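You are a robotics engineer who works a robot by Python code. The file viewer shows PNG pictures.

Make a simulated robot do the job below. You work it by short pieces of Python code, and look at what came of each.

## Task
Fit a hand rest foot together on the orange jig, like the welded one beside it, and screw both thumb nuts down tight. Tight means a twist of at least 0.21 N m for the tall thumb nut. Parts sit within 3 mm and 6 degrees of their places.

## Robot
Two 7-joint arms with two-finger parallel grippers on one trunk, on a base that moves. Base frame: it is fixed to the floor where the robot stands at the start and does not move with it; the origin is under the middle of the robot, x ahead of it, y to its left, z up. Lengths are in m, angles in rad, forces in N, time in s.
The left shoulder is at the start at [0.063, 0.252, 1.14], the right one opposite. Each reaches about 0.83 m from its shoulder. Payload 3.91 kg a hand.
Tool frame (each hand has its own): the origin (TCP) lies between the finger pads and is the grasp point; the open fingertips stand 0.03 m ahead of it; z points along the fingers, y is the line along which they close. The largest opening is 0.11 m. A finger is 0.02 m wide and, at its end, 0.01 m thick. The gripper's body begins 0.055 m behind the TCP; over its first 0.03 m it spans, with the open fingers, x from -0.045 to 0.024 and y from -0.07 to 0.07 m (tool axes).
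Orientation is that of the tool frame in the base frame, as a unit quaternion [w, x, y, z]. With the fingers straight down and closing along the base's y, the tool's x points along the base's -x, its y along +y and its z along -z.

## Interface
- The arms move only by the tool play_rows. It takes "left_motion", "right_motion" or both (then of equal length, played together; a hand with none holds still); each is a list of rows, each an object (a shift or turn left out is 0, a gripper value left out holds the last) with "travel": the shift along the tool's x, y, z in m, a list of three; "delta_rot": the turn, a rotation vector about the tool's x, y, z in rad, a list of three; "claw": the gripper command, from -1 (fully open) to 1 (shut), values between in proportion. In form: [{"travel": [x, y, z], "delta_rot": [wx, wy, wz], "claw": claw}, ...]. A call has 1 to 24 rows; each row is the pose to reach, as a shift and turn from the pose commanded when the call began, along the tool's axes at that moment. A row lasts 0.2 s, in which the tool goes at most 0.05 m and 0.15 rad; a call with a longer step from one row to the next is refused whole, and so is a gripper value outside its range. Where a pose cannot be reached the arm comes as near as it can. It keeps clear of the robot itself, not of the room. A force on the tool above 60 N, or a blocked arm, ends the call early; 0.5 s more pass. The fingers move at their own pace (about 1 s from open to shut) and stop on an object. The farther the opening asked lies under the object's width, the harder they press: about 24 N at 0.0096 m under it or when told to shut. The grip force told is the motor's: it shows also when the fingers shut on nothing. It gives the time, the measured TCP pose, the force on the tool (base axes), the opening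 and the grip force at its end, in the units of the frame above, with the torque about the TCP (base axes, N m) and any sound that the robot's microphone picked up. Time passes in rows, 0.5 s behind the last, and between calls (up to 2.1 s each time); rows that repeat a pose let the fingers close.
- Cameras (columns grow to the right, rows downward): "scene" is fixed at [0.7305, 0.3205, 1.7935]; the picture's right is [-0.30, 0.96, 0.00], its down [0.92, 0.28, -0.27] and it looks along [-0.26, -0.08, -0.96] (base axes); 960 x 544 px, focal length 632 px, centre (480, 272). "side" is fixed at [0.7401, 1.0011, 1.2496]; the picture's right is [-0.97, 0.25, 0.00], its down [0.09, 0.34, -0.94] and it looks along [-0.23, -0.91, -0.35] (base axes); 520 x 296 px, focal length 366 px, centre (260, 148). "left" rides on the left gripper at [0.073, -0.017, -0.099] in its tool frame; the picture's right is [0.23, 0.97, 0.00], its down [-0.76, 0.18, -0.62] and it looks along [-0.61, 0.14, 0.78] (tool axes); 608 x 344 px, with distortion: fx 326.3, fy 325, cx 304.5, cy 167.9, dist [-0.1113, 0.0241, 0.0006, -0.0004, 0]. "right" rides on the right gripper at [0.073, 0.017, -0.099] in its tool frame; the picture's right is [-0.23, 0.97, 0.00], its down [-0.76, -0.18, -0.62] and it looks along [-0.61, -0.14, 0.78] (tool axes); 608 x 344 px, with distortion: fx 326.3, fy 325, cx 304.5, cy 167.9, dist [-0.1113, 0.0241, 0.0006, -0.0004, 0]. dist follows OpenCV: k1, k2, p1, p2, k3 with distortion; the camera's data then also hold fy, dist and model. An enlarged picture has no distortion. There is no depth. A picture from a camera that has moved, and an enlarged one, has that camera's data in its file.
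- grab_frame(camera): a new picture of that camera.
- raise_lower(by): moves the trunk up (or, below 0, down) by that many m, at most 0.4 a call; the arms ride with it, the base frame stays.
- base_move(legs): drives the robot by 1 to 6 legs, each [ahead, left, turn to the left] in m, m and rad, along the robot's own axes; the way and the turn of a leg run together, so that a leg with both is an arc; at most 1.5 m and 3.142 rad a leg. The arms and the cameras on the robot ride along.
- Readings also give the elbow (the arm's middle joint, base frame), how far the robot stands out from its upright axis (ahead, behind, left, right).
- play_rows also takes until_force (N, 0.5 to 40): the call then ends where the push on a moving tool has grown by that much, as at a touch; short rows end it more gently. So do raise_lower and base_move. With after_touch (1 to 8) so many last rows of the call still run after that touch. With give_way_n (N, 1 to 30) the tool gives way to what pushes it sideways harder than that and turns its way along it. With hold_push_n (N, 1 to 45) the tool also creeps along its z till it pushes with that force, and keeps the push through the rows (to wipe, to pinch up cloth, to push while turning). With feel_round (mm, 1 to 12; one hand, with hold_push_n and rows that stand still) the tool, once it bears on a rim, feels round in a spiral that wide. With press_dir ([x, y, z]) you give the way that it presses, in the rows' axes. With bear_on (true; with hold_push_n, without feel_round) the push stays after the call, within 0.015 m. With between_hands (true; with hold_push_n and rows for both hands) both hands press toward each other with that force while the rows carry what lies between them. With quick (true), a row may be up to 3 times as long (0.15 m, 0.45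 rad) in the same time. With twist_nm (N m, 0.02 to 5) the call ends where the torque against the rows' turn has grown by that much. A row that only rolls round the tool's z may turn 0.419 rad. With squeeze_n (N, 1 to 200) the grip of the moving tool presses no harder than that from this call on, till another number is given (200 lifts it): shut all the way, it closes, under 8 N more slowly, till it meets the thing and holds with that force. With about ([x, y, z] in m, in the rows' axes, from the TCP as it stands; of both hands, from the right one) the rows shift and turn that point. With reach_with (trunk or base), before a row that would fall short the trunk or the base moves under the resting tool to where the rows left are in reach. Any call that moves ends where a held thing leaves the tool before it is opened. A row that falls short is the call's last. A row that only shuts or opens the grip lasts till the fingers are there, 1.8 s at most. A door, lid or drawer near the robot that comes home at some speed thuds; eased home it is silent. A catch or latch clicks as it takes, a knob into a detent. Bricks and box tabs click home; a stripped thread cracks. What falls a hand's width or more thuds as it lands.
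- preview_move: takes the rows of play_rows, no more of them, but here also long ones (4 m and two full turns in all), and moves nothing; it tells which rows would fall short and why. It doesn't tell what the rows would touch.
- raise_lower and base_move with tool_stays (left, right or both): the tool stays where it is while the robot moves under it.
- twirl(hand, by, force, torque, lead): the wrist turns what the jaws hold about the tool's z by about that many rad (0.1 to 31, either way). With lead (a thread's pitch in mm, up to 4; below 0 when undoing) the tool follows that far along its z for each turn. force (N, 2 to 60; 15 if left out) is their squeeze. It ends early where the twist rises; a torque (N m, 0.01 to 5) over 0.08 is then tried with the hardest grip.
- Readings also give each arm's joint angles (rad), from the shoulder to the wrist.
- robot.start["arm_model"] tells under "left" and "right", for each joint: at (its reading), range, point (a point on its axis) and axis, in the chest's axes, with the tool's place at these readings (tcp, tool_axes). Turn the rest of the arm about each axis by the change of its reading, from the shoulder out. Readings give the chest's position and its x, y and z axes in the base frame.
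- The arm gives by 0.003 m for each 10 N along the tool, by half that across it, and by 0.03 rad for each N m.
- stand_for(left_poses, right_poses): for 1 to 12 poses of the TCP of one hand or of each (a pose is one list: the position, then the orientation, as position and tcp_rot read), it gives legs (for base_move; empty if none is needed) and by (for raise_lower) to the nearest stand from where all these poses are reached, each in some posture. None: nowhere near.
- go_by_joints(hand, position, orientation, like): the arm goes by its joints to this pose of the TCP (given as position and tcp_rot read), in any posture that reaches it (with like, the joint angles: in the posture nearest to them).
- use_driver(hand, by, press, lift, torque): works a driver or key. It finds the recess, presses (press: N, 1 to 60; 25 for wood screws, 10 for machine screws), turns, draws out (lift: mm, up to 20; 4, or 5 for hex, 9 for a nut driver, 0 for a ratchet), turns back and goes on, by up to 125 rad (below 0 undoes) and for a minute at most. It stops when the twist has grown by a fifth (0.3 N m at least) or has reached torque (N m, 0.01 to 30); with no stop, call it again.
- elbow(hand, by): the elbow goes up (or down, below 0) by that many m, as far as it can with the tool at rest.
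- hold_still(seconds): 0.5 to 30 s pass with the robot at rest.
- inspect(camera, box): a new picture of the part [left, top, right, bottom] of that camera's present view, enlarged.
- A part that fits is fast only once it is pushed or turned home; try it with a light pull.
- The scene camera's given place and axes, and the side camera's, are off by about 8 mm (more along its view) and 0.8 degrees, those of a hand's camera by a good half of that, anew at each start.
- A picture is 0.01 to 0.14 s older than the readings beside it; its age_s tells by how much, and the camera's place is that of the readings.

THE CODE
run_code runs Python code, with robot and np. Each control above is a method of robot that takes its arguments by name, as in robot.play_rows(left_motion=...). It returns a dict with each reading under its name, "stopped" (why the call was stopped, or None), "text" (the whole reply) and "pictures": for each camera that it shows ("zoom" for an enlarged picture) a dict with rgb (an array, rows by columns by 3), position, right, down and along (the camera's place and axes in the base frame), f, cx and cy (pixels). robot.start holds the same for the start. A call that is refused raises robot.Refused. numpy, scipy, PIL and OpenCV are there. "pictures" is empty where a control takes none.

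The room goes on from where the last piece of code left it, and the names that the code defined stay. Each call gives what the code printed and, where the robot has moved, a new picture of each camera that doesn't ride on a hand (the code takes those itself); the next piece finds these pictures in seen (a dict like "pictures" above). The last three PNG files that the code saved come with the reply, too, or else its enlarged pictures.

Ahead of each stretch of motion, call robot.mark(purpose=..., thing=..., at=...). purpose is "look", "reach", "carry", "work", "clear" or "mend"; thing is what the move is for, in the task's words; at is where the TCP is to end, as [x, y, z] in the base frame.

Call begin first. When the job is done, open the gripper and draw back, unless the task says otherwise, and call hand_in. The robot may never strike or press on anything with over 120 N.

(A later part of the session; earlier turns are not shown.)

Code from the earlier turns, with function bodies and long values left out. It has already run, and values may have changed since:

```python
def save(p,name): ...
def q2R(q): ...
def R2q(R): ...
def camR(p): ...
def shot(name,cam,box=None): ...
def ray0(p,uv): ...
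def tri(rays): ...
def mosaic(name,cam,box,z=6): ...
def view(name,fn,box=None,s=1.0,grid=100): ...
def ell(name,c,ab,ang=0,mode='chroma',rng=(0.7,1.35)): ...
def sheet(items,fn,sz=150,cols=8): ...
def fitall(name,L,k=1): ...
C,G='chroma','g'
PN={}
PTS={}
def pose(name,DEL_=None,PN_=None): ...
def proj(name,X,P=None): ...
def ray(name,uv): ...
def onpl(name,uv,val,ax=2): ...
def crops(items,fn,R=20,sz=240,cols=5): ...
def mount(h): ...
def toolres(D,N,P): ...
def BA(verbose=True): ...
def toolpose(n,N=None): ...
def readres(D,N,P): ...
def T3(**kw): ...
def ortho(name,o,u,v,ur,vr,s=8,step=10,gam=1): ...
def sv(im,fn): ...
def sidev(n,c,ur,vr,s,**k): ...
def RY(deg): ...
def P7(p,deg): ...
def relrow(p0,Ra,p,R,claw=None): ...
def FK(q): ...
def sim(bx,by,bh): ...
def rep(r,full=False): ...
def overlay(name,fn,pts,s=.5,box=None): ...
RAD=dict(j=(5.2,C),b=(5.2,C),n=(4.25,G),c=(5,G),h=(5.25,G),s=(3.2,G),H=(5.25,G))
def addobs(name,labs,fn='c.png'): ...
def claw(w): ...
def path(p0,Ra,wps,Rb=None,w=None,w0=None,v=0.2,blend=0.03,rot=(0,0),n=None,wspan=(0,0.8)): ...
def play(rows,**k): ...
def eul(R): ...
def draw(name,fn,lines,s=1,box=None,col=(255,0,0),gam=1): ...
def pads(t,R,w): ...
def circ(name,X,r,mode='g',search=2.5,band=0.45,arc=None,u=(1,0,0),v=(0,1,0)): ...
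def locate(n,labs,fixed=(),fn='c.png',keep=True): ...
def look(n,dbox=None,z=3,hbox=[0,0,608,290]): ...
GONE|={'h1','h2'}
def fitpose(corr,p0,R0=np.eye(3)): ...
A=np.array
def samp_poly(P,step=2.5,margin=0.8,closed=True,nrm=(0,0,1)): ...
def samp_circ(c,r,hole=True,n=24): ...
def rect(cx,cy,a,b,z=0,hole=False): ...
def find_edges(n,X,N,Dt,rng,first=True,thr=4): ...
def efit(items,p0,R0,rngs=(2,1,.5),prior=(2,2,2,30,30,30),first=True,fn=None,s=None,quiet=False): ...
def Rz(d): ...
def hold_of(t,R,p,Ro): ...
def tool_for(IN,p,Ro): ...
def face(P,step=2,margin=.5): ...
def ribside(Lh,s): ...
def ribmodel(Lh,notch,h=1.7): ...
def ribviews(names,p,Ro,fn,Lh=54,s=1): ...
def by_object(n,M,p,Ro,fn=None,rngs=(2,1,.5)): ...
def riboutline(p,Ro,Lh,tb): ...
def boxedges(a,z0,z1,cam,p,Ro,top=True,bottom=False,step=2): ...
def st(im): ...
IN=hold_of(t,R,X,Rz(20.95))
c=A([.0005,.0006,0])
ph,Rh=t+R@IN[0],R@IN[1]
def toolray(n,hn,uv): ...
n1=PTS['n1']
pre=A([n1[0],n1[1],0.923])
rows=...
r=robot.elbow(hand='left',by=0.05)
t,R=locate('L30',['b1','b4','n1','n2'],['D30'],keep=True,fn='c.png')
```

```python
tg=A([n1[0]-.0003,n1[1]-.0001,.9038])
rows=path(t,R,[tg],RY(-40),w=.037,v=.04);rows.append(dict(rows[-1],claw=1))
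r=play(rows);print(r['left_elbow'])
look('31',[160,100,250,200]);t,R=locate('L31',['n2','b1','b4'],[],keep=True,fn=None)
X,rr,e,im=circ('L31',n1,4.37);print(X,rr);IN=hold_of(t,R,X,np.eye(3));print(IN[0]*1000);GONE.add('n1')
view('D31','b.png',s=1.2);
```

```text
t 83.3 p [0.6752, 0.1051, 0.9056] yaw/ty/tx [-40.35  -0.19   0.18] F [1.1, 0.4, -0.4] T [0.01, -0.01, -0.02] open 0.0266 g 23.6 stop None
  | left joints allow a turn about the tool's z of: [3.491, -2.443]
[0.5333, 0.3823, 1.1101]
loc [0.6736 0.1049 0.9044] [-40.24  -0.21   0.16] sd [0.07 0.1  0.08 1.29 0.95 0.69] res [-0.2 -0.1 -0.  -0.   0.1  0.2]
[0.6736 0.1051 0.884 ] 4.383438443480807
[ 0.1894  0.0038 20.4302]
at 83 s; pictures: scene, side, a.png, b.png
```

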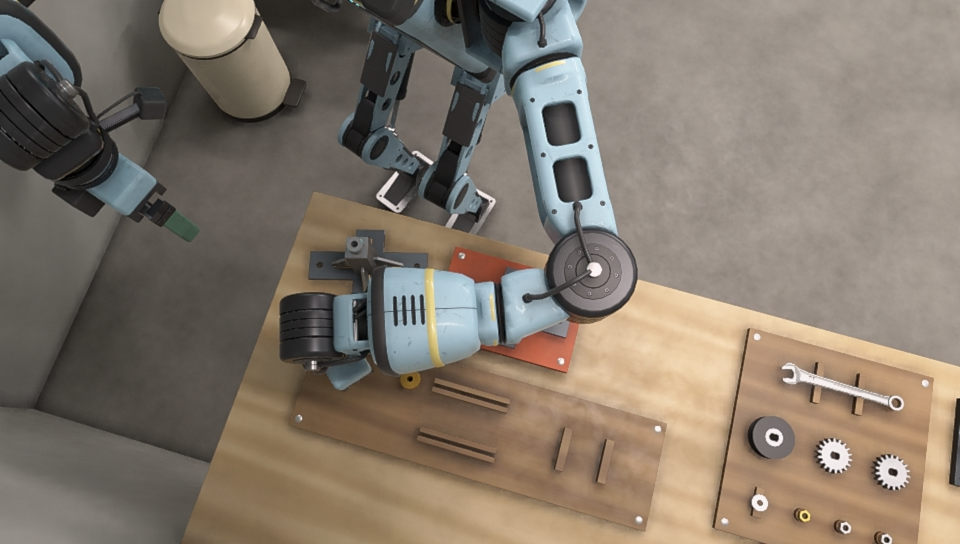

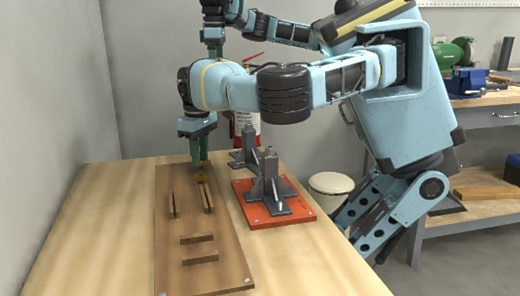

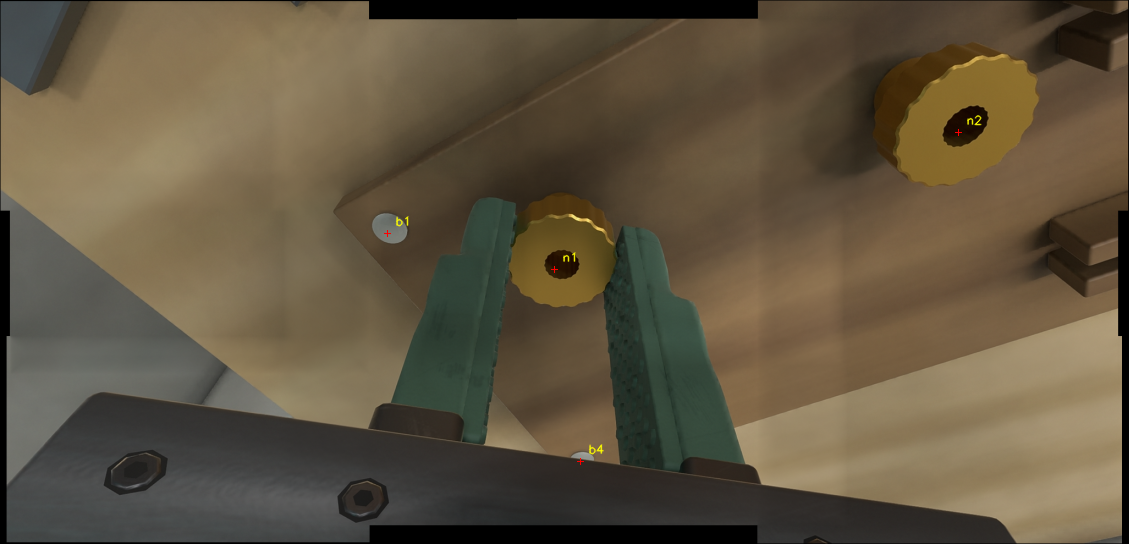

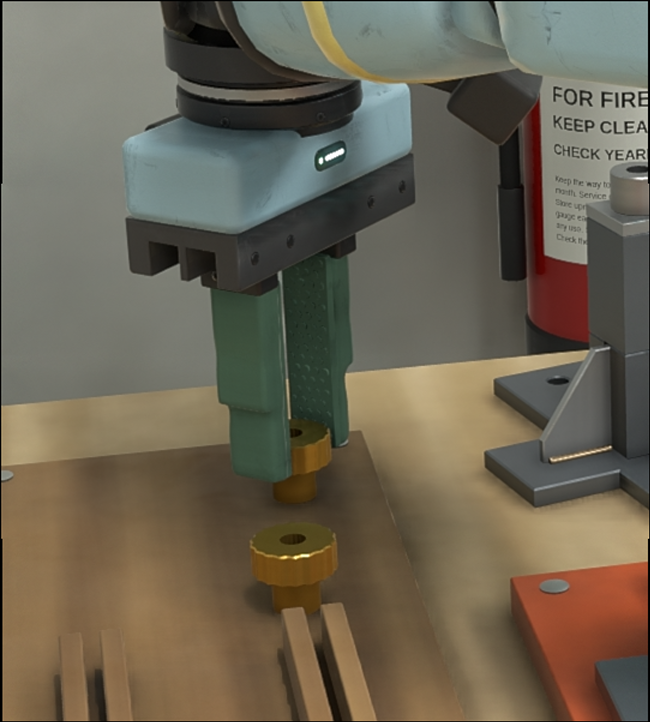

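```python
s1=PTS['s1'];tg=A([s1[0],s1[1],.9378])
rows=path(t,R,[[t[0],t[1],.955],[tg[0],tg[1],.962],tg],RY(-40),v=0.12,blend=.02);print(len(rows),robot.preview_move(left_motion=rows)['text'])
robot.mark(purpose='carry',thing='first thumb nut',at=[float(tg[0]),float(tg[1]),0.931])
r=play(rows);print(tg,r['left_elbow'],r['left_joint angles'])
look('32',[220,90,325,232]);view('D32','b.png',s=1.3);
```

```text
15 every row is in reach
t 86.6 p [0.5377, 0.2329, 0.9382] yaw/ty/tx [-39.77  -0.03  -0.25] F [1.1, -0.2, -0.3] T [0.02, 0.02, 0.01] open 0.0266 g 23.7 stop None
  | left joints allow a turn about the tool's z of: [3.491, -2.443]
[0.5396 0.2317 0.9378] [0.407, 0.5107, 1.1307] [1.895, 1.438, -1.464, 2.372, 1.538, -1.56, 0.538]
at 87 s; pictures: scene, side, a.png, b.png
```

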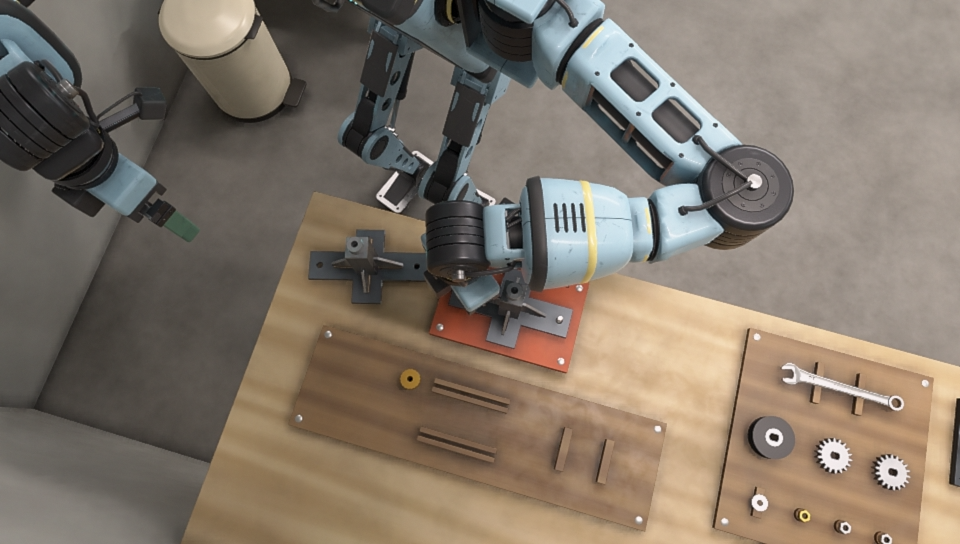

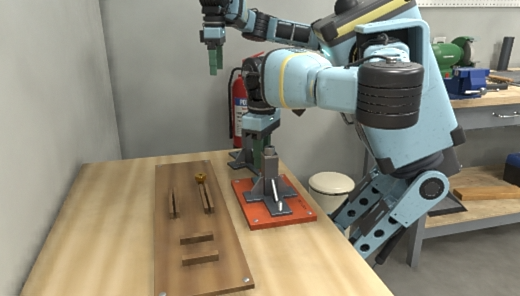

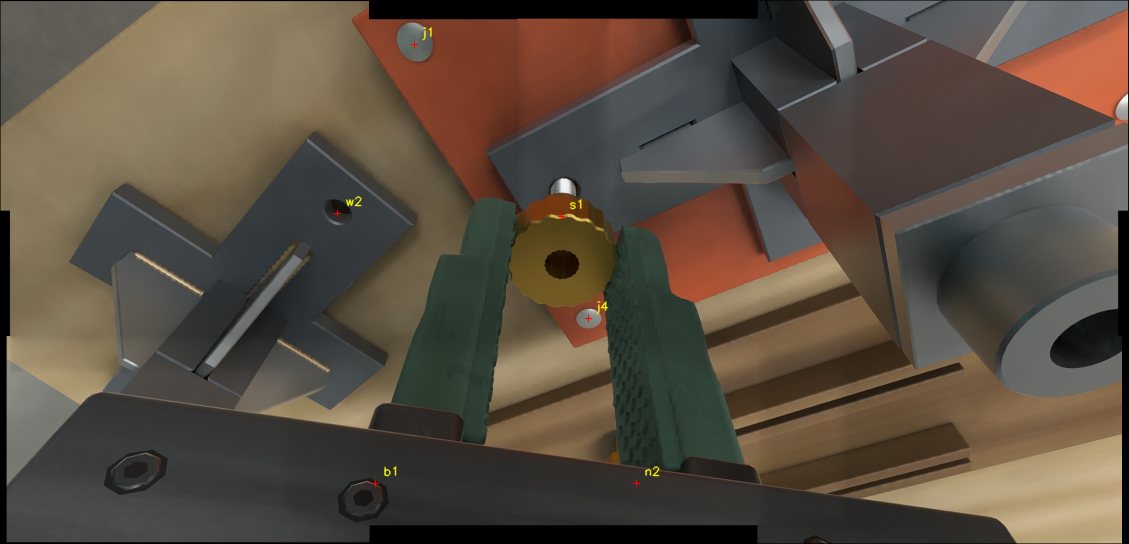

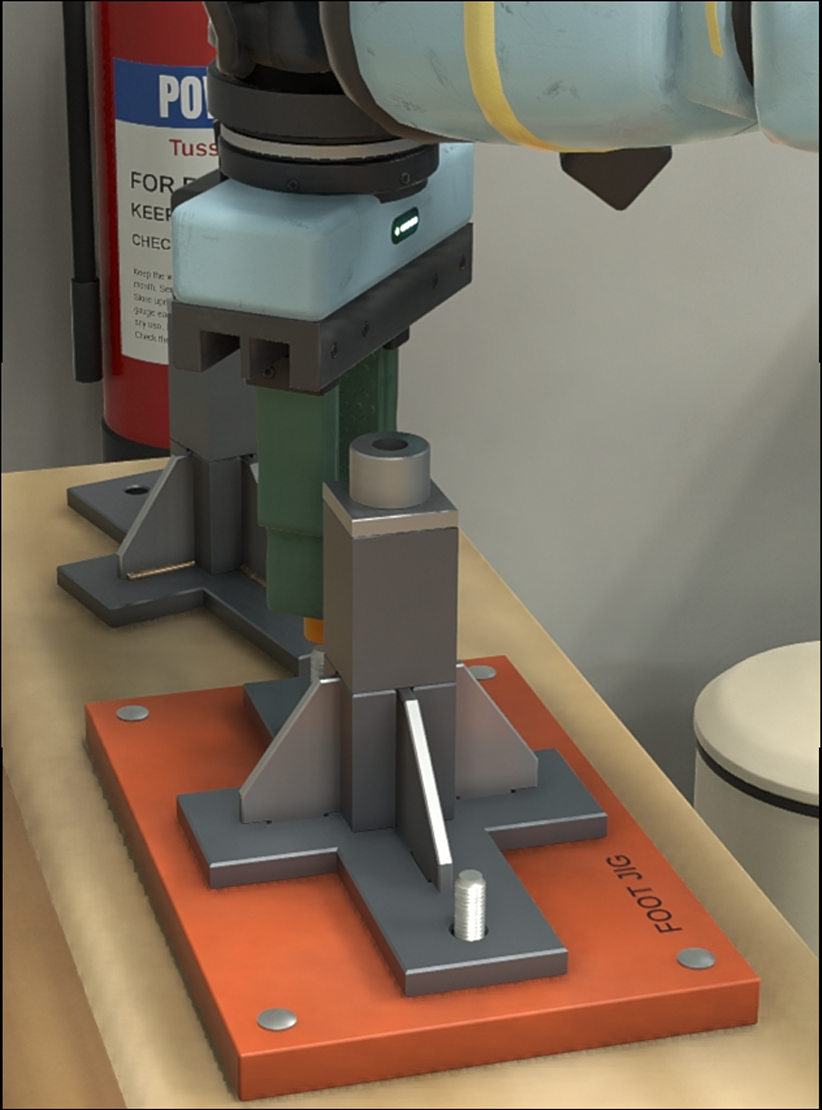

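```python
RAD['w']=(5.2,G)
t,R=locate('L32',['j1','j4','w2'],['D32'],keep=False,fn='c.png')
nb=t+R@(IN[0]+IN[1]@[0,0,-.025]);print('nut bottom - stud top',(nb-s1)*1000)
X,rr,e,im=circ('L32',t+R@IN[0],4.37);print(R.T@(X-t)*1000,rr)
```

```text
loc [0.5381 0.2324 0.9371] [-39.8    0.17  -0.16] sd [0.09 0.12 0.12 1.12 0.94 0.75] res [-0.3 -0.   0.2  0.2 -0.1 -0.2  0.4 -0.3  0.4 -0.8]
nut bottom - stud top [-1.8737  0.6462  4.6789]
[ 0.1739  0.0366 20.4301] 4.377977590060628
at 87 s; pictures: c.png
```

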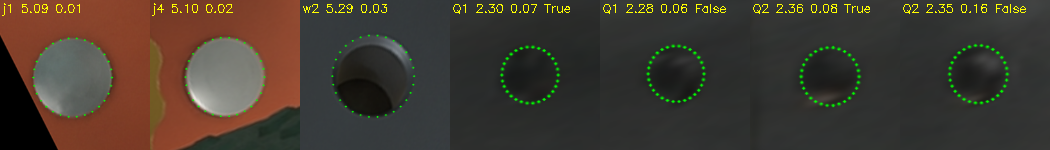

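```python
c=A([.0015,-.0006,0])
r=play(path(t,R,[t+c+[0,0,-.003],t+c+[0,0,-.016]],v=0.010,blend=.001),until_force=3)
def nutcheck(n,labs,s,dbox=None,fixed=(),zg=None):
    look(n,dbox);t,R=locate('L'+n,labs,fixed,keep=False,fn=None)
    nb=t+R@[0,0,.0454];print('axis at nut bottom - stud top',(nb-s)*1000)
    g=t+R@IN[0] if zg is None else A([s[0],s[1],zg])
    X,rr,e,im=circ('L'+n,g,4.37,search=4);o,d=ray('L'+n,proj('L'+n,X));k=(s[:2]-o[:2])@d[:2]/(d[:2]@d[:2])
    print('hole in tool',R.T@(X-t)*1000,'r',round(rr,3),'| if on the stud axis: top z',(o+k*d)[2].round(5),'miss',((o+k*d-s)[:2]*1000).round(2))
    return t,R
t,R=nutcheck('33',['j1','j4','w2'],s1,[235,140,300,205]);view('D33','b.png',s=2);
```

```text
t 89.5 p [0.54, 0.2318, 0.9222] yaw/ty/tx [-39.62  -0.07  -0.15] F [1.3, -0.3, 0.8] T [0.0, -0.03, 0.03] open 0.0265 g 24.0 stop stopped in row 12 (left hand): the force on the tool changed by as much as was asked; the commanded pose now lies on the row's line, as far along as the tool got
  | left joints allow a turn about the tool's z of: [3.491, -2.443] | stopped in row 12 (left hand): the force on the tool changed by as much as was asked; the commanded pose now lies on the row's line, as far along as the tool got
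loc [0.5395 0.2317 0.9217] [-39.72  -0.03  -0.05] sd [0.1  0.11 0.16 1.31 1.38 0.8 ] res [ 0.4  0.2  0.1 -0.2 -0.7 -0.1]
axis at nut bottom - stud top [ -0.0197   0.0234 -10.629 ]
hole in tool [ 0.2168 -0.0706 20.4302] r 4.367 | if on the stud axis: top z 0.90088 miss [0. 0.]
at 89 s; pictures: scene, side, a.png, b.png
```

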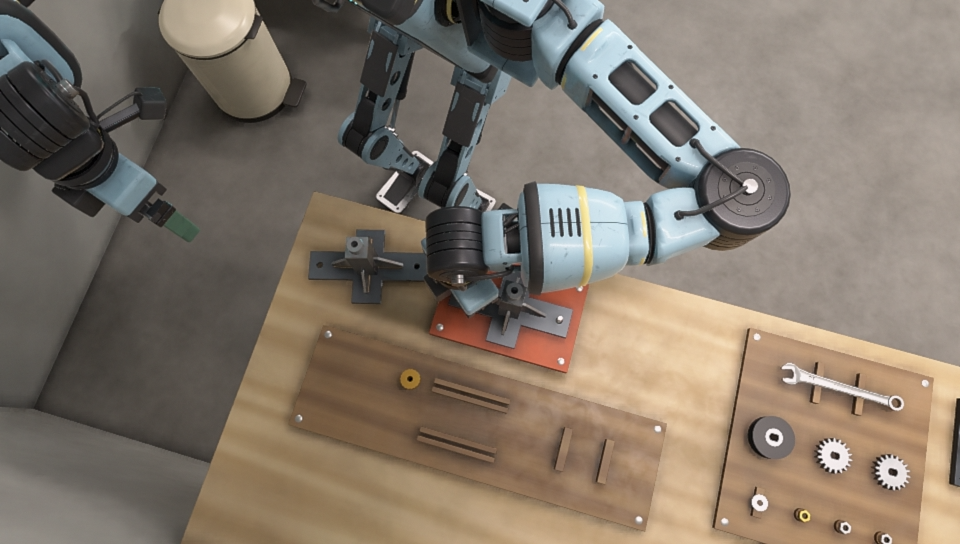

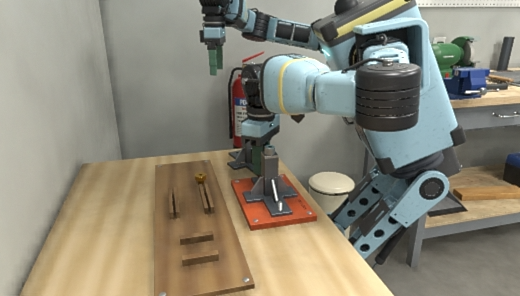

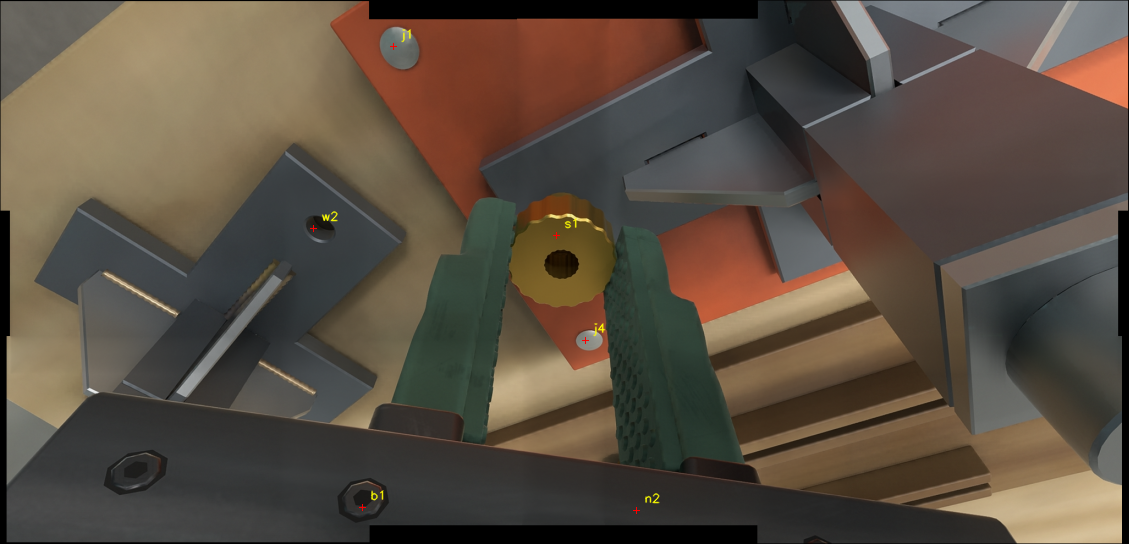

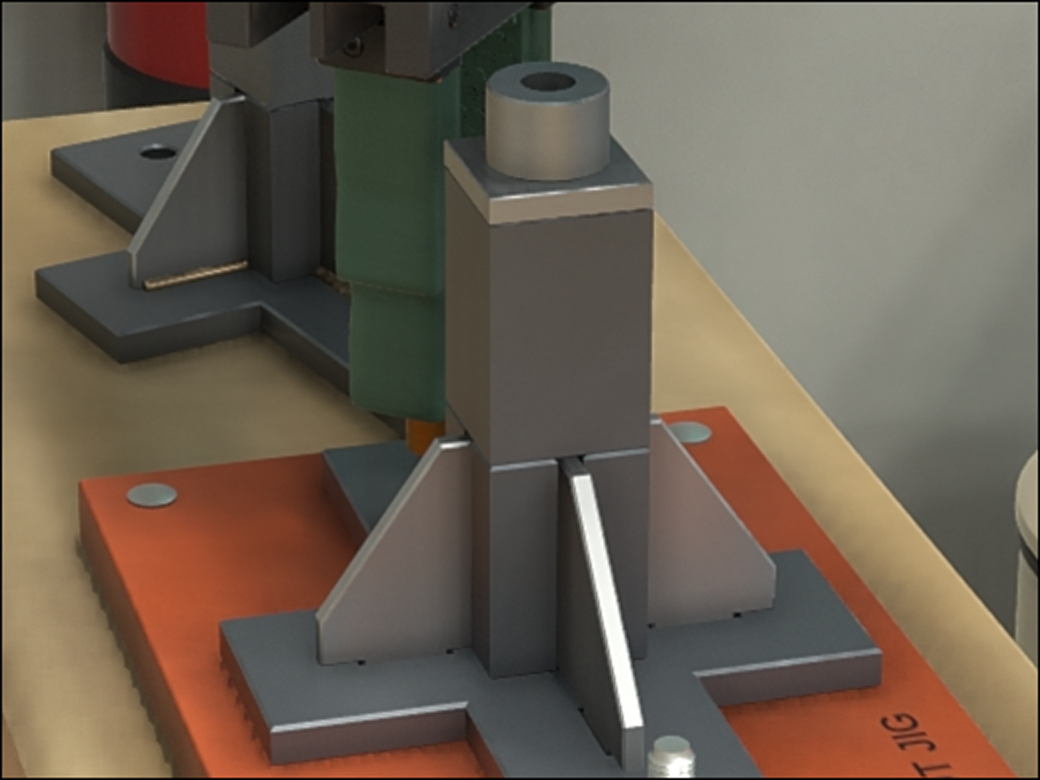

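```python
robot.mark(purpose='work',thing='first thumb nut',at=[float(s1[0]),float(s1[1]),0.9165])
r=robot.twirl(hand='left',by=1.6,force=15,torque=0.3,lead=1.25);rep(r)
look('34');t,R=toolpose('L34');print(t,eul(R))
```

```text
t 93.7 p [0.5393, 0.2315, 0.9217] yaw/ty/tx [-131.74   -0.05   -0.1 ] F [0.2, 0.2, 0.6] T [-0.01, -0.03, 0.0] open 0.0417 g 0.1 stop None
  | fingers rolled: 1.606 | strokes: 2
[0.5391 0.2333 0.9222] [-131.69    0.02   -0.07]
at 94 s; pictures: scene, side, a.png
```

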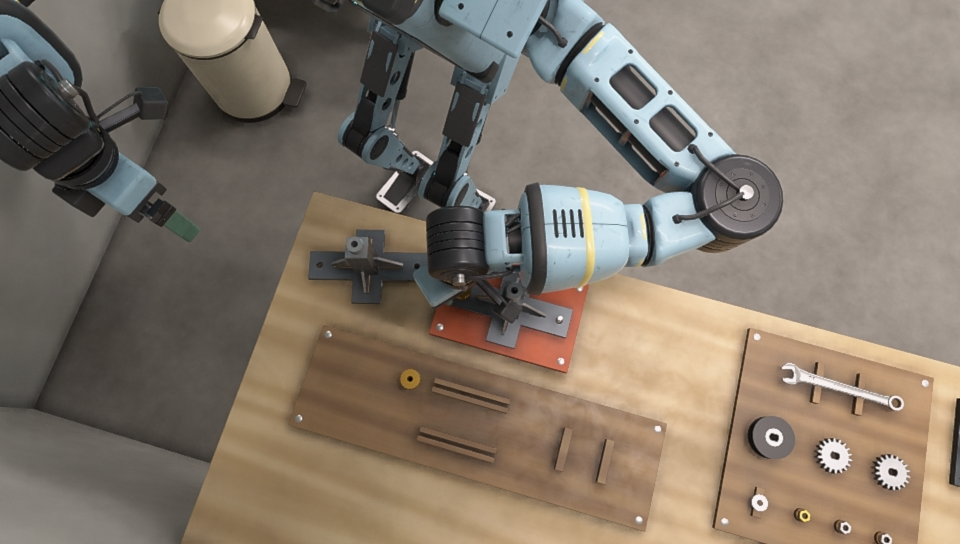

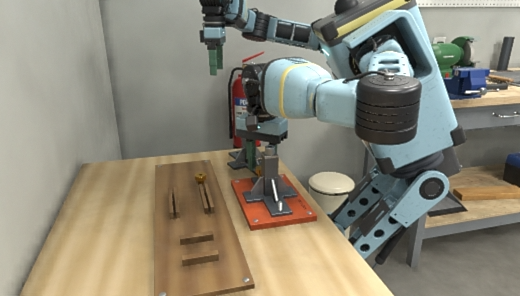

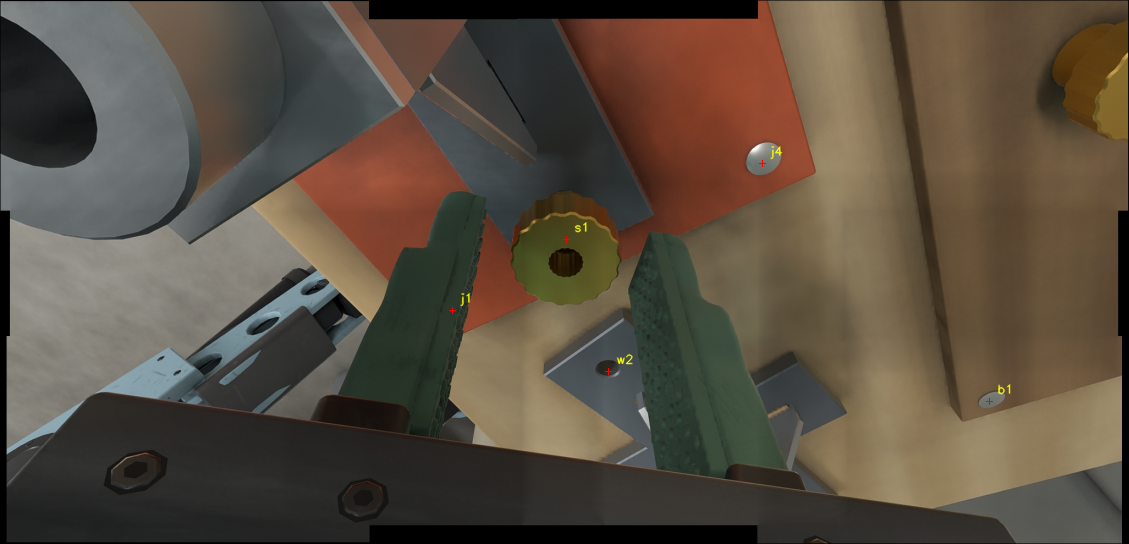

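```python
t,R=nutcheck('34',['j4','w2','b1'],s1,zg=.9006)
def strokes(t,R,xy,z0,n,back_first=True,lead=.00125,ya=-40.,yb=-140.,end_open=True,wo=.036):
    """n strokes from ya to yb; each is: roll back open, shut, roll on, open"""
    rows=[];y=eul(R)[0];p=A(t,float);z=z0;fr=A([.16,.39,.62,.85,1.])
    def row(p_,y_,c): return {'travel':[float(v) for v in R.T@(p_-t)],'delta_rot':[0.,0.,float(np.radians(eul(R)[0]-y_))],'claw':float(c)}
    for k in range(n):
        if k or back_first:
            q=A([xy[0],xy[1],z])
            rows+=[row(p+(q-p)*f,y+(ya-y)*f,claw(wo)) for f in fr];p=q;y=ya;rows.append(row(p,y,1))
        q=p-[0,0,lead*(y-yb)/360]
        rows+=[row(p+(q-p)*f,y+(yb-y)*f,1) for f in fr];p=q;y=yb;z=q[2]
        if k<n-1 or end_open: rows.append(row(p,y,claw(wo)))
    return rows
```

```text
loc [0.5385 0.2321 0.922 ] [-131.71    0.03   -0.08] sd [0.1  0.11 0.19 1.03 0.95 0.47] res [-0.1  0.1  0.1 -0.  -0.   0. ]
axis at nut bottom - stud top [ -1.0595   0.3583 -10.365 ]
hole in tool [ 0.336   1.001  21.3961] r 4.4 | if on the stud axis: top z 0.90068 miss [-0.05  0.03]
at 94 s; pictures: a.png
```

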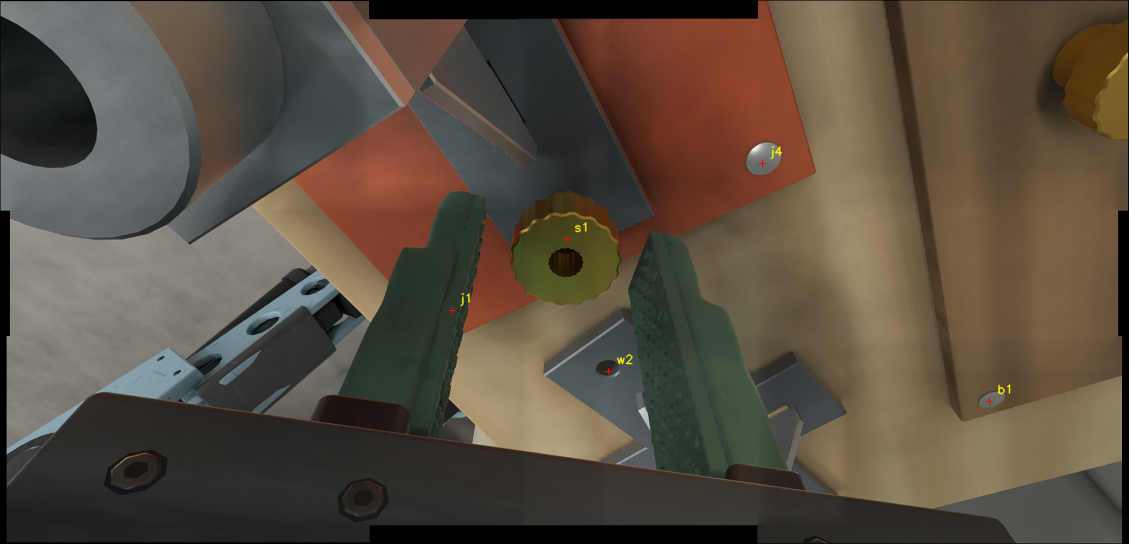

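```python
xy=t[:2]+.7*(s1[:2]-t[:2])
rows=strokes(t,R,xy,.9211,2);print(len(rows))
try:
    r=play(rows,twist_nm=0.2);print(r['left_elbow'])
    t,R=nutcheck('35',['j4','w2','b1'],s1,zg=.9)
except robot.Refused as e: print('refused',e)
```

```text
24
t 100.2 p [0.5398, 0.2315, 0.9214] yaw/ty/tx [-140.01   -0.08   -0.22] F [0.3, 0.5, 0.7] T [-0.01, 0.0, 0.0] open 0.036 g 0.0 stop None
  | left joints allow a turn about the tool's z of: [1.745, -4.189]
[0.4075, 0.5097, 1.105]
loc [0.5397 0.2322 0.9205] [-139.85   -0.43    0.12] sd [0.18 0.35 0.39 1.72 1.58 0.94] res [ 0.8  9.9 -5.9 -1.2  0.8 -0.8]
axis at nut bottom - stud top [  0.44     0.5967 -11.8486]
hole in tool [-0.4945 -0.4402 20.5068] r 4.425 | if on the stud axis: top z 0.89969 miss [-0.53  0.4 ]
at 100 s; pictures: scene, side, a.png
```

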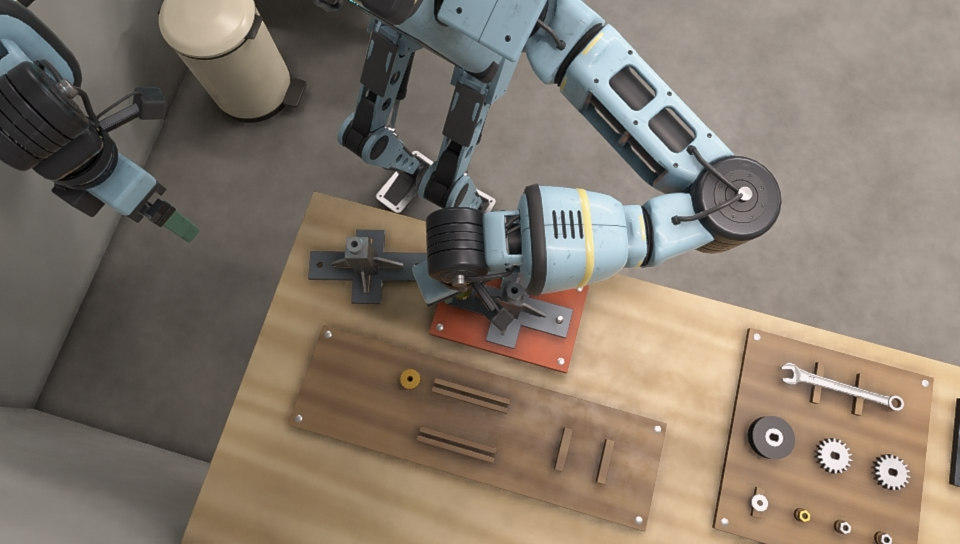

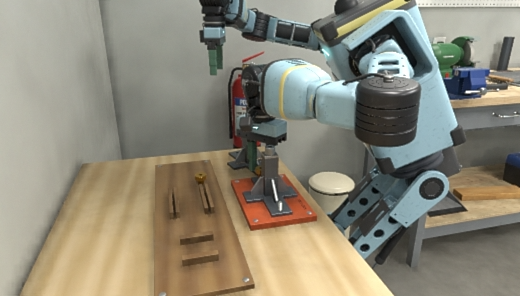

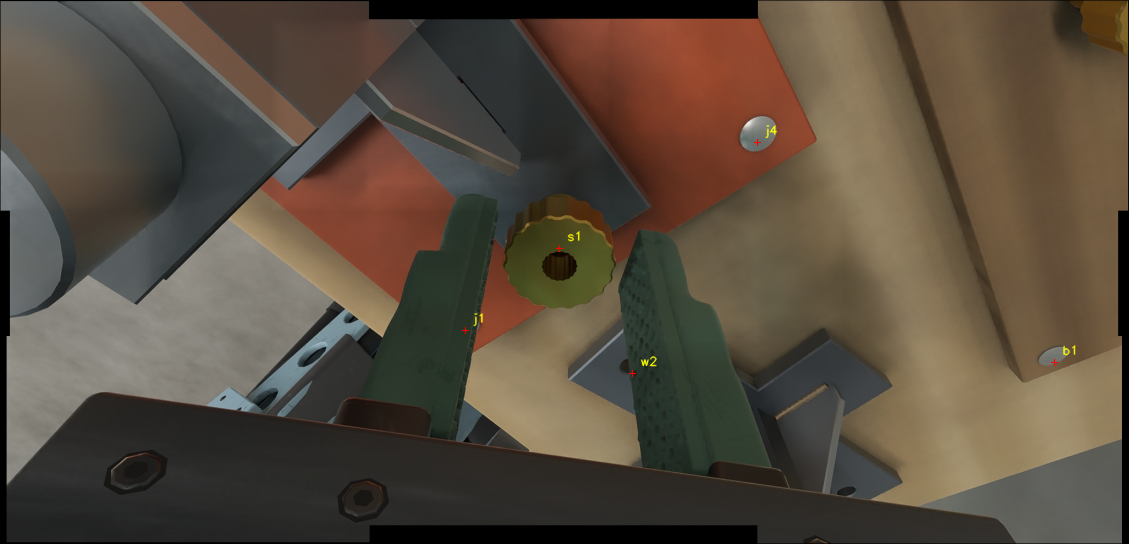

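```python
def nutcheck(n,labs,s,zg,dbox=None,fixed=()):
    look(n,dbox);PN.pop('L'+n,None);t,R=locate('L'+n,labs,fixed,keep=False,fn=None)
    X,rr,e,im=circ('L'+n,A([s[0],s[1],zg]),4.37,search=3);o,d=ray('L'+n,proj('L'+n,X));k=(s[:2]-o[:2])@d[:2]/(d[:2]@d[:2]);top=(o+k*d)[2]
    print('   off axis',((t+R@[0,0,.025]-s)[:2]*1000).round(2),'nut top',top.round(5),'miss',((o+k*d-s)[:2]*1000).round(2),'r',round(rr,3),'depth',round((top-t[2]+.03)*1000,1))
    return t,R,top
t,R,top=nutcheck('35',['j4','b1'],s1,.9)
for i in range(3):
    xy=t[:2]+.4*(s1[:2]-t[:2]);z0=t[2]+.6*(top+.0205-t[2])
    r=play(strokes(t,R,xy,z0,2),twist_nm=0.2);print(r['left_elbow'])
    last=top;t,R,top=nutcheck('36',['j4','b1'],s1,top-.0007)
    if r['stopped'] or top<.8975 or last-top<.0002 or r['left_elbow'][2]<1.07: break
```

```text
loc [0.5397 0.2311 0.9199] [-139.68   -0.25    0.01] sd [0.11 0.17 0.4  1.38 1.47 0.54] res [-0.3  0.7  0.2 -0.4]
   off axis [ 0.19 -0.59] nut top 0.90055 miss [-0.06  0.04] r 4.409 depth 10.6
t 106.7 p [0.54, 0.2319, 0.9218] yaw/ty/tx [-140.38    0.07   -0.15] F [-0.5, 0.0, 0.0] T [0.0, 0.0, -0.03] open 0.0361 g 0.0 stop None
  | left joints allow a turn about the tool's z of: [1.745, -4.189]
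[0.408, 0.5099, 1.1034]
loc [0.5398 0.2318 0.9204] [-140.47    0.11    0.  ] sd [0.11 0.16 0.37 1.33 1.45 0.5 ] res [ 0.2  0.2 -0.1 -0.1]
   off axis [0.21 0.16] nut top 0.89946 miss [-0.11  0.09] r 4.387 depth 9.1
t 113.2 p [0.5397, 0.2312, 0.9212] yaw/ty/tx [-139.76    0.22   -0.08] F [0.4, 0.6, 0.5] T [-0.02, 0.0, -0.02] open 0.0358 g 0.1 stop None
  | left joints allow a turn about the tool's z of: [1.745, -4.189]
[0.4074, 0.5086, 1.1034]
loc [0.5395 0.231  0.9193] [-139.77    0.3     0.08] sd [0.11 0.17 0.4  1.39 1.46 0.51] res [-0.2  0.5  0.1 -0.3]
   off axis [-0.23 -0.59] nut top 0.89853 miss [-0.03  0.02] r 4.384 depth 9.2
t 119.7 p [0.5407, 0.2305, 0.919] yaw/ty/tx [-140.01    0.07   -0.15] F [1.0, -0.7, -0.7] T [0.02, 0.01, 0.01] open 0.0359 g 0.0 stop None
  | left joints allow a turn about the tool's z of: [1.745, -4.189]
[0.4076, 0.5096, 1.1032]
loc [0.5395 0.2314 0.9187] [-140.1     0.16   -0.05] sd [0.1  0.16 0.34 1.27 1.42 0.49] res [-0.1  0.1  0.1 -0.1]
   off axis [-0.14 -0.27] nut top 0.89799 miss [-0.01  0.01] r 4.399 depth 9.3
at 120 s; pictures: scene, side, a.png
```

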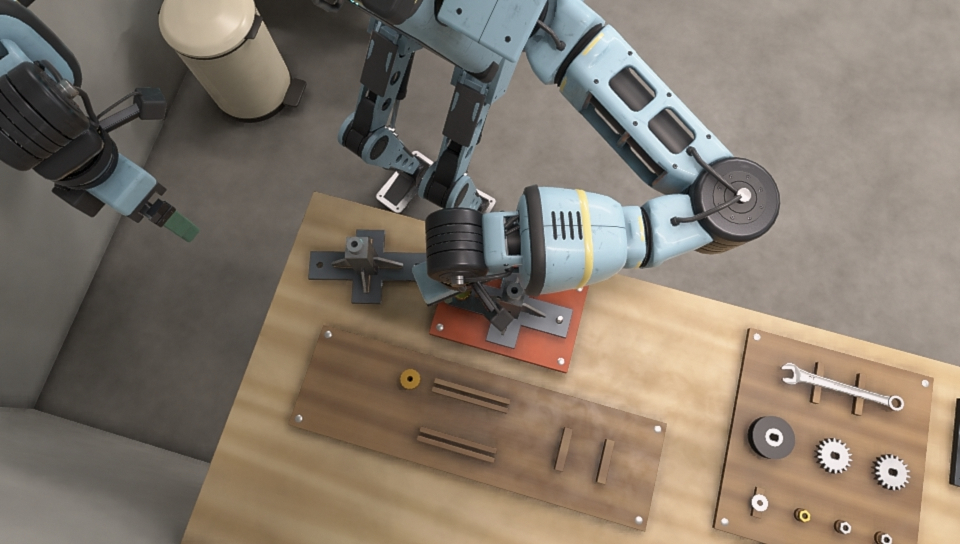

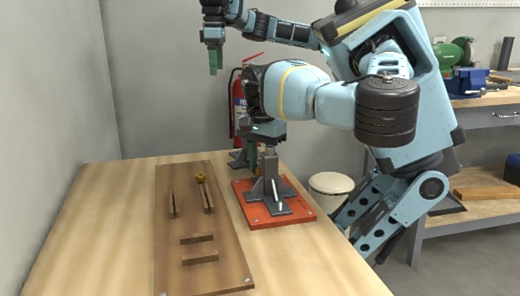

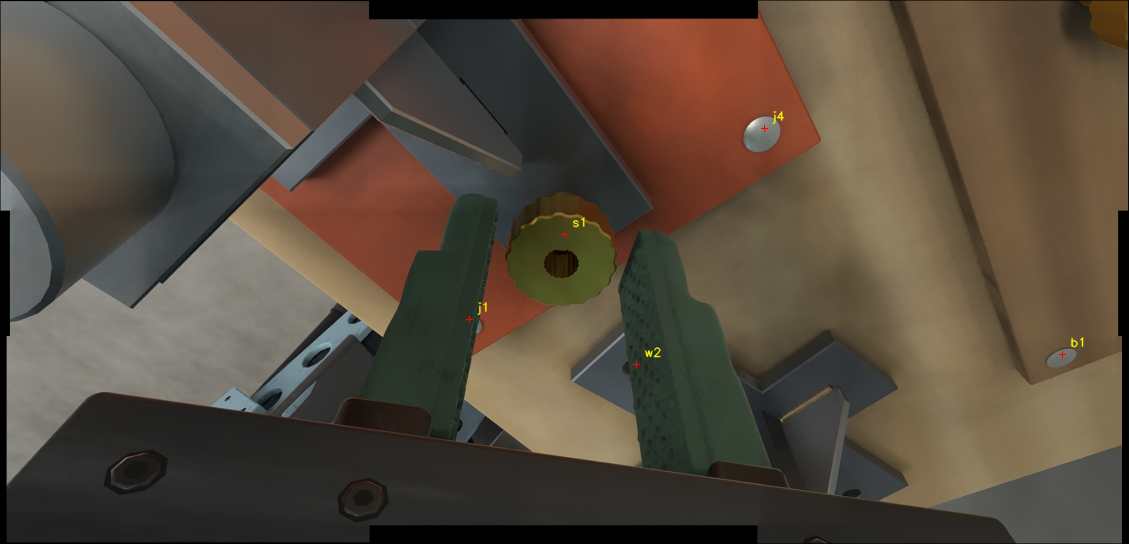

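```python
for i in range(2):
    xy=t[:2]+.4*(s1[:2]-t[:2]);z0=t[2]+.6*(top+.0205-t[2])
    r=play(strokes(t,R,xy,z0,2),twist_nm=0.2)
    last=top;t,R,top=nutcheck('36',['j4','b1'],s1,top-.0007)
    if r['stopped'] or top<.8969: break
mosaic('D36','side',[235,140,300,205]);view('D36','b.png',s=2);
```

```text
t 126.2 p [0.5402, 0.2309, 0.9178] yaw/ty/tx [-139.87    0.32   -0.12] F [-0.2, 0.1, 0.1] T [0.03, 0.04, 0.0] open 0.0359 g 0.1 stop None
  | left joints allow a turn about the tool's z of: [1.745, -4.189]
loc [0.5396 0.2313 0.9171] [-140.01    0.1     0.03] sd [0.11 0.17 0.4  1.44 1.45 0.5 ] res [-0.1 -0.3 -0.   0.3]
   off axis [-0.07 -0.32] nut top 0.89739 miss [-0.06  0.05] r 4.393 depth 10.3
t 132.7 p [0.5403, 0.2313, 0.9167] yaw/ty/tx [-140.01    0.22   -0.08] F [-0.1, -0.2, -0.3] T [-0.01, 0.0, -0.03] open 0.0354 g 0.1 stop None
  | left joints allow a turn about the tool's z of: [1.745, -4.189]
loc [0.5397 0.2321 0.9163] [-140.06    0.11   -0.02] sd [0.1  0.16 0.35 1.28 1.43 0.5 ] res [-0.2  0.3  0.1 -0.2]
   off axis [0.11 0.38] nut top 0.89657 miss [-0.03  0.03] r 4.401 depth 10.2
at 133 s; pictures: scene, side, a.png, b.png
```

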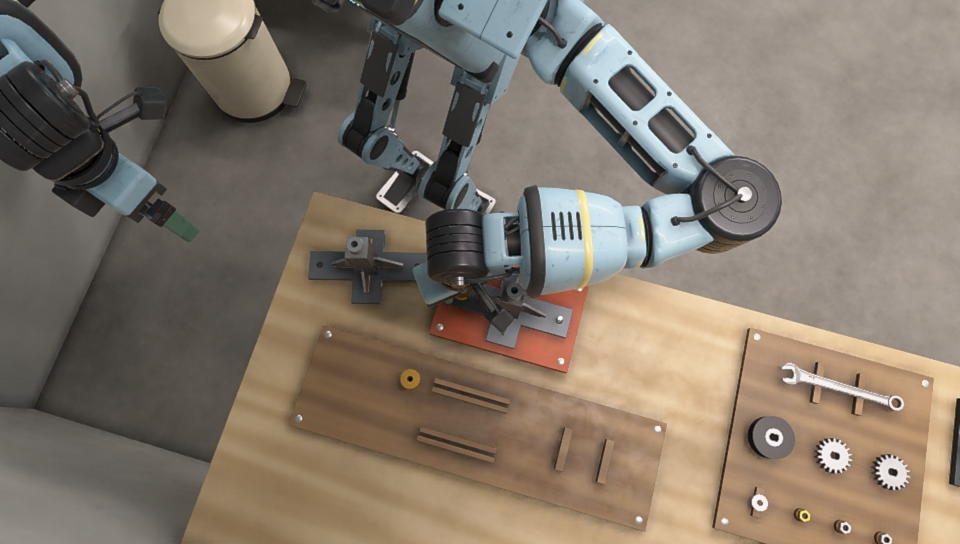

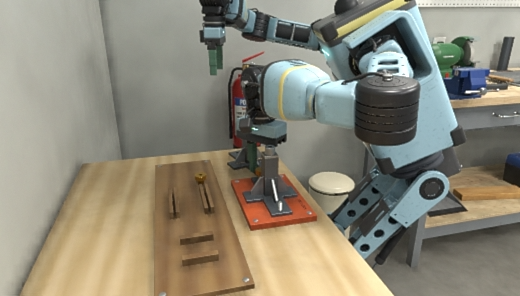

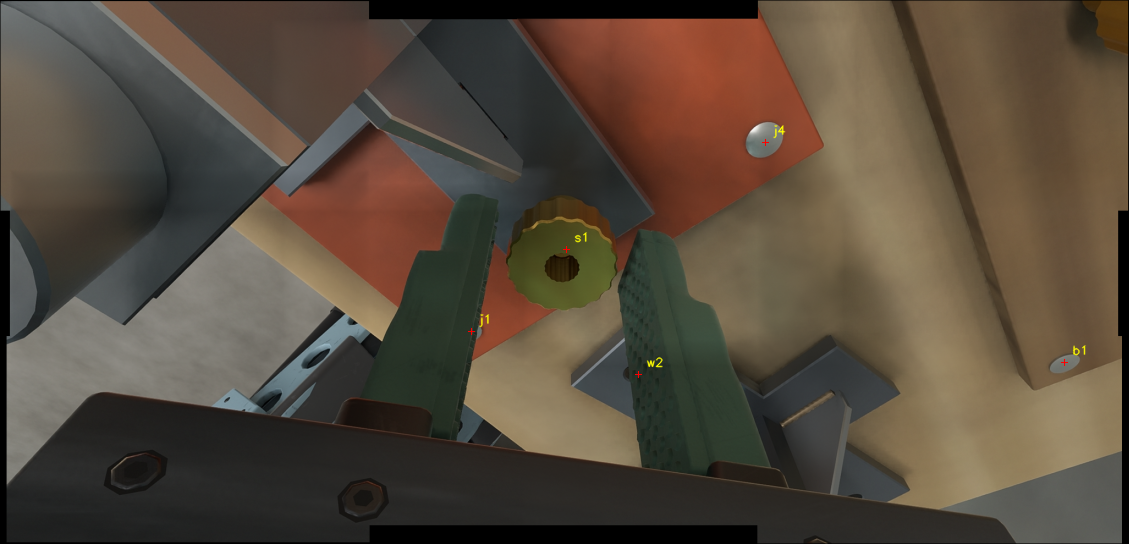

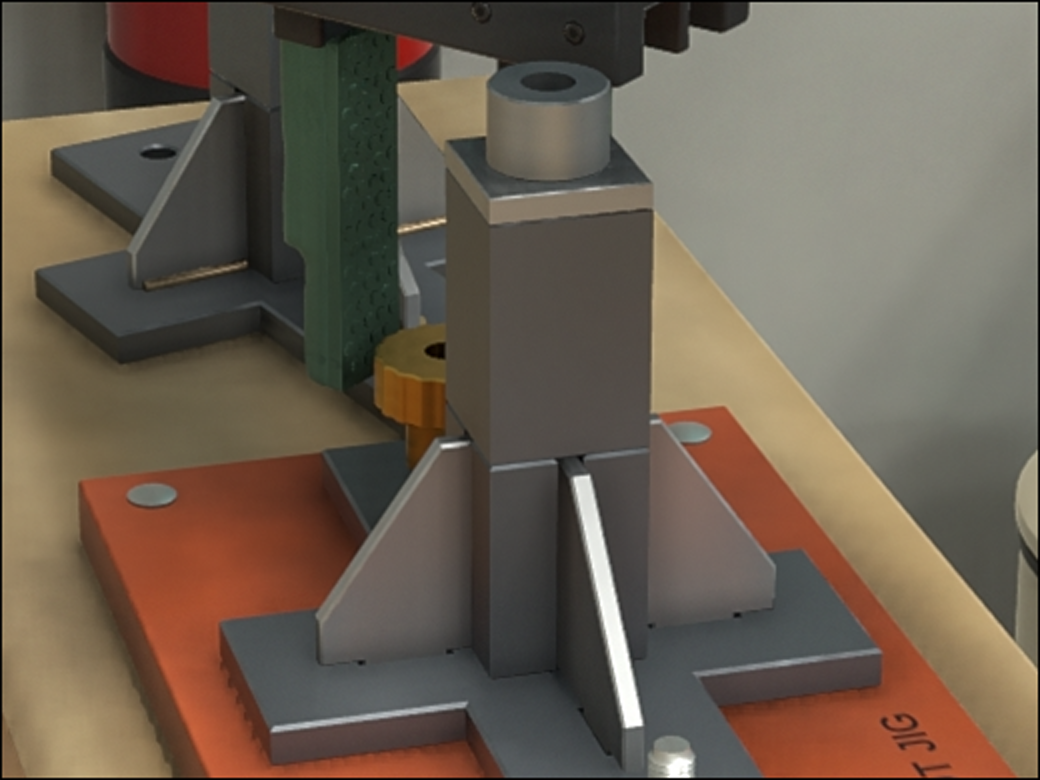

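```python
def slow_stroke(t,R,s,top,opened,tw=0.26,n=12):
    xy=t[:2]+.3*(s[:2]-t[:2]);z0=t[2]+.5*(top+.0203-t[2])
    rows=strokes(t,R,xy,z0,1)[:6]
    if not opened: rows=[{'claw':claw(.036)}]+rows
    play(rows)
    return play([{'travel':[0,0,.00035*f],'delta_rot':[0,0,1.7453*f],'claw':1} for f in np.arange(1,n+1)/n],twist_nm=tw)
r=slow_stroke(t,R,s1,top,True)
if not r['stopped']: t,R,top=nutcheck('37',['j4','b1'],s1,top-.0003)
else: look('37')
```

```text
t 134.6 p [0.5394, 0.2315, 0.9186] yaw/ty/tx [-39.88   0.33  -0.25] F [-0.8, -0.1, 0.2] T [-0.08, 0.05, 0.02] open 0.0265 g 24.4 stop None
  | left joints allow a turn about the tool's z of: [3.491, -2.443]
t 137.4 p [0.5394, 0.2314, 0.9183] yaw/ty/tx [-140.01    0.15    0.07] F [-0.3, 0.2, 2.9] T [0.0, 0.05, 0.02] open 0.0265 g 23.8 stop None
  | left joints allow a turn about the tool's z of: [1.745, -4.189]
loc [0.5398 0.2317 0.9175] [-139.51    0.26    0.04] sd [0.11 0.17 0.36 1.3  1.43 0.53] res [-0.3  0.5  0.3 -0.3]
   off axis [0.12 0.01] nut top 0.89606 miss [ 0.02 -0.02] r 4.401 depth 8.6
at 137 s; pictures: scene, side, a.png
```

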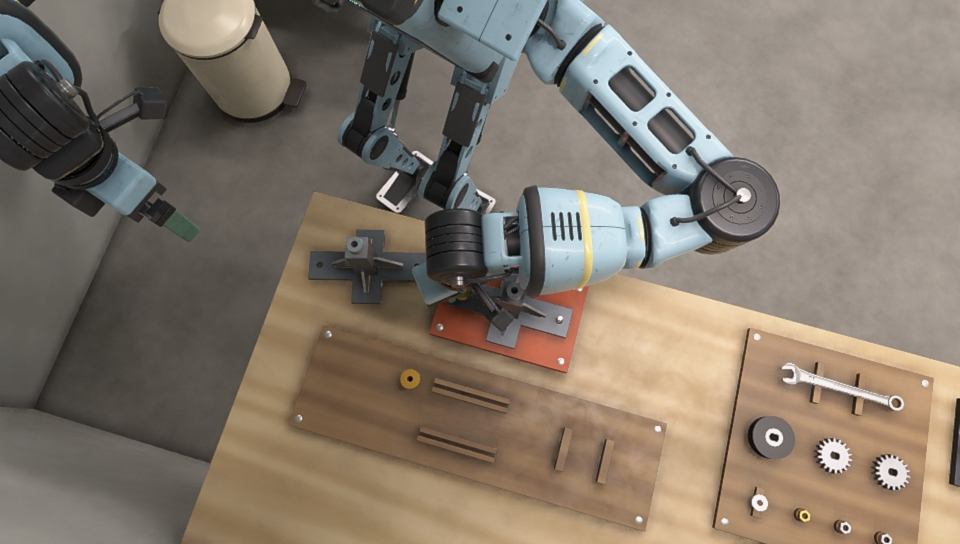

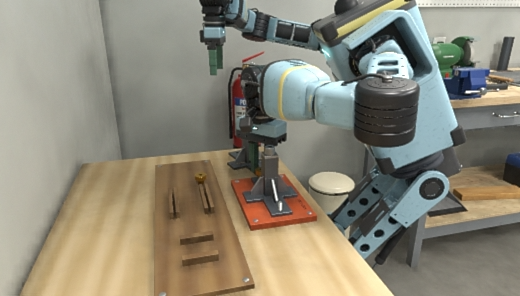

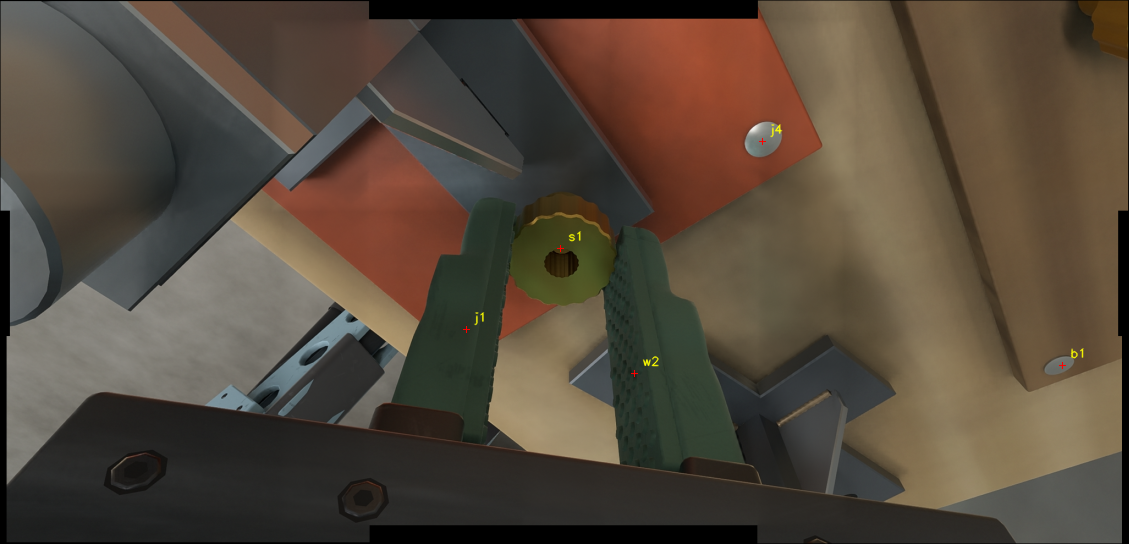

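```python
R=RY(-140)
r=slow_stroke(t,R,s1,top,False)
if not r['stopped']: t,R,top=nutcheck('37',['j4','b1'],s1,top-.0003)
else: look('37')
```

```text
t 139.7 p [0.5401, 0.232, 0.9166] yaw/ty/tx [-39.62  -0.28  -0.22] F [2.9, 1.1, -0.2] T [0.02, -0.02, 0.03] open 0.0274 g 24.3 stop None
  | left joints allow a turn about the tool's z of: [3.491, -2.443]
t 142.5 p [0.5398, 0.2319, 0.9163] yaw/ty/tx [-140.12    0.22   -0.08] F [1.8, -2.4, 3.3] T [0.04, -0.02, 0.04] open 0.0273 g 24.1 stop None
  | left joints allow a turn about the tool's z of: [1.745, -4.189]
loc [0.5395 0.2317 0.9161] [-139.47    0.27   -0.14] sd [0.11 0.17 0.38 1.35 1.46 0.53] res [-0.3  0.4  0.3 -0.3]
   off axis [-0.19 -0.08] nut top 0.89574 miss [-0.03  0.02] r 4.422 depth 9.6
at 142 s; pictures: scene, side, a.png
```

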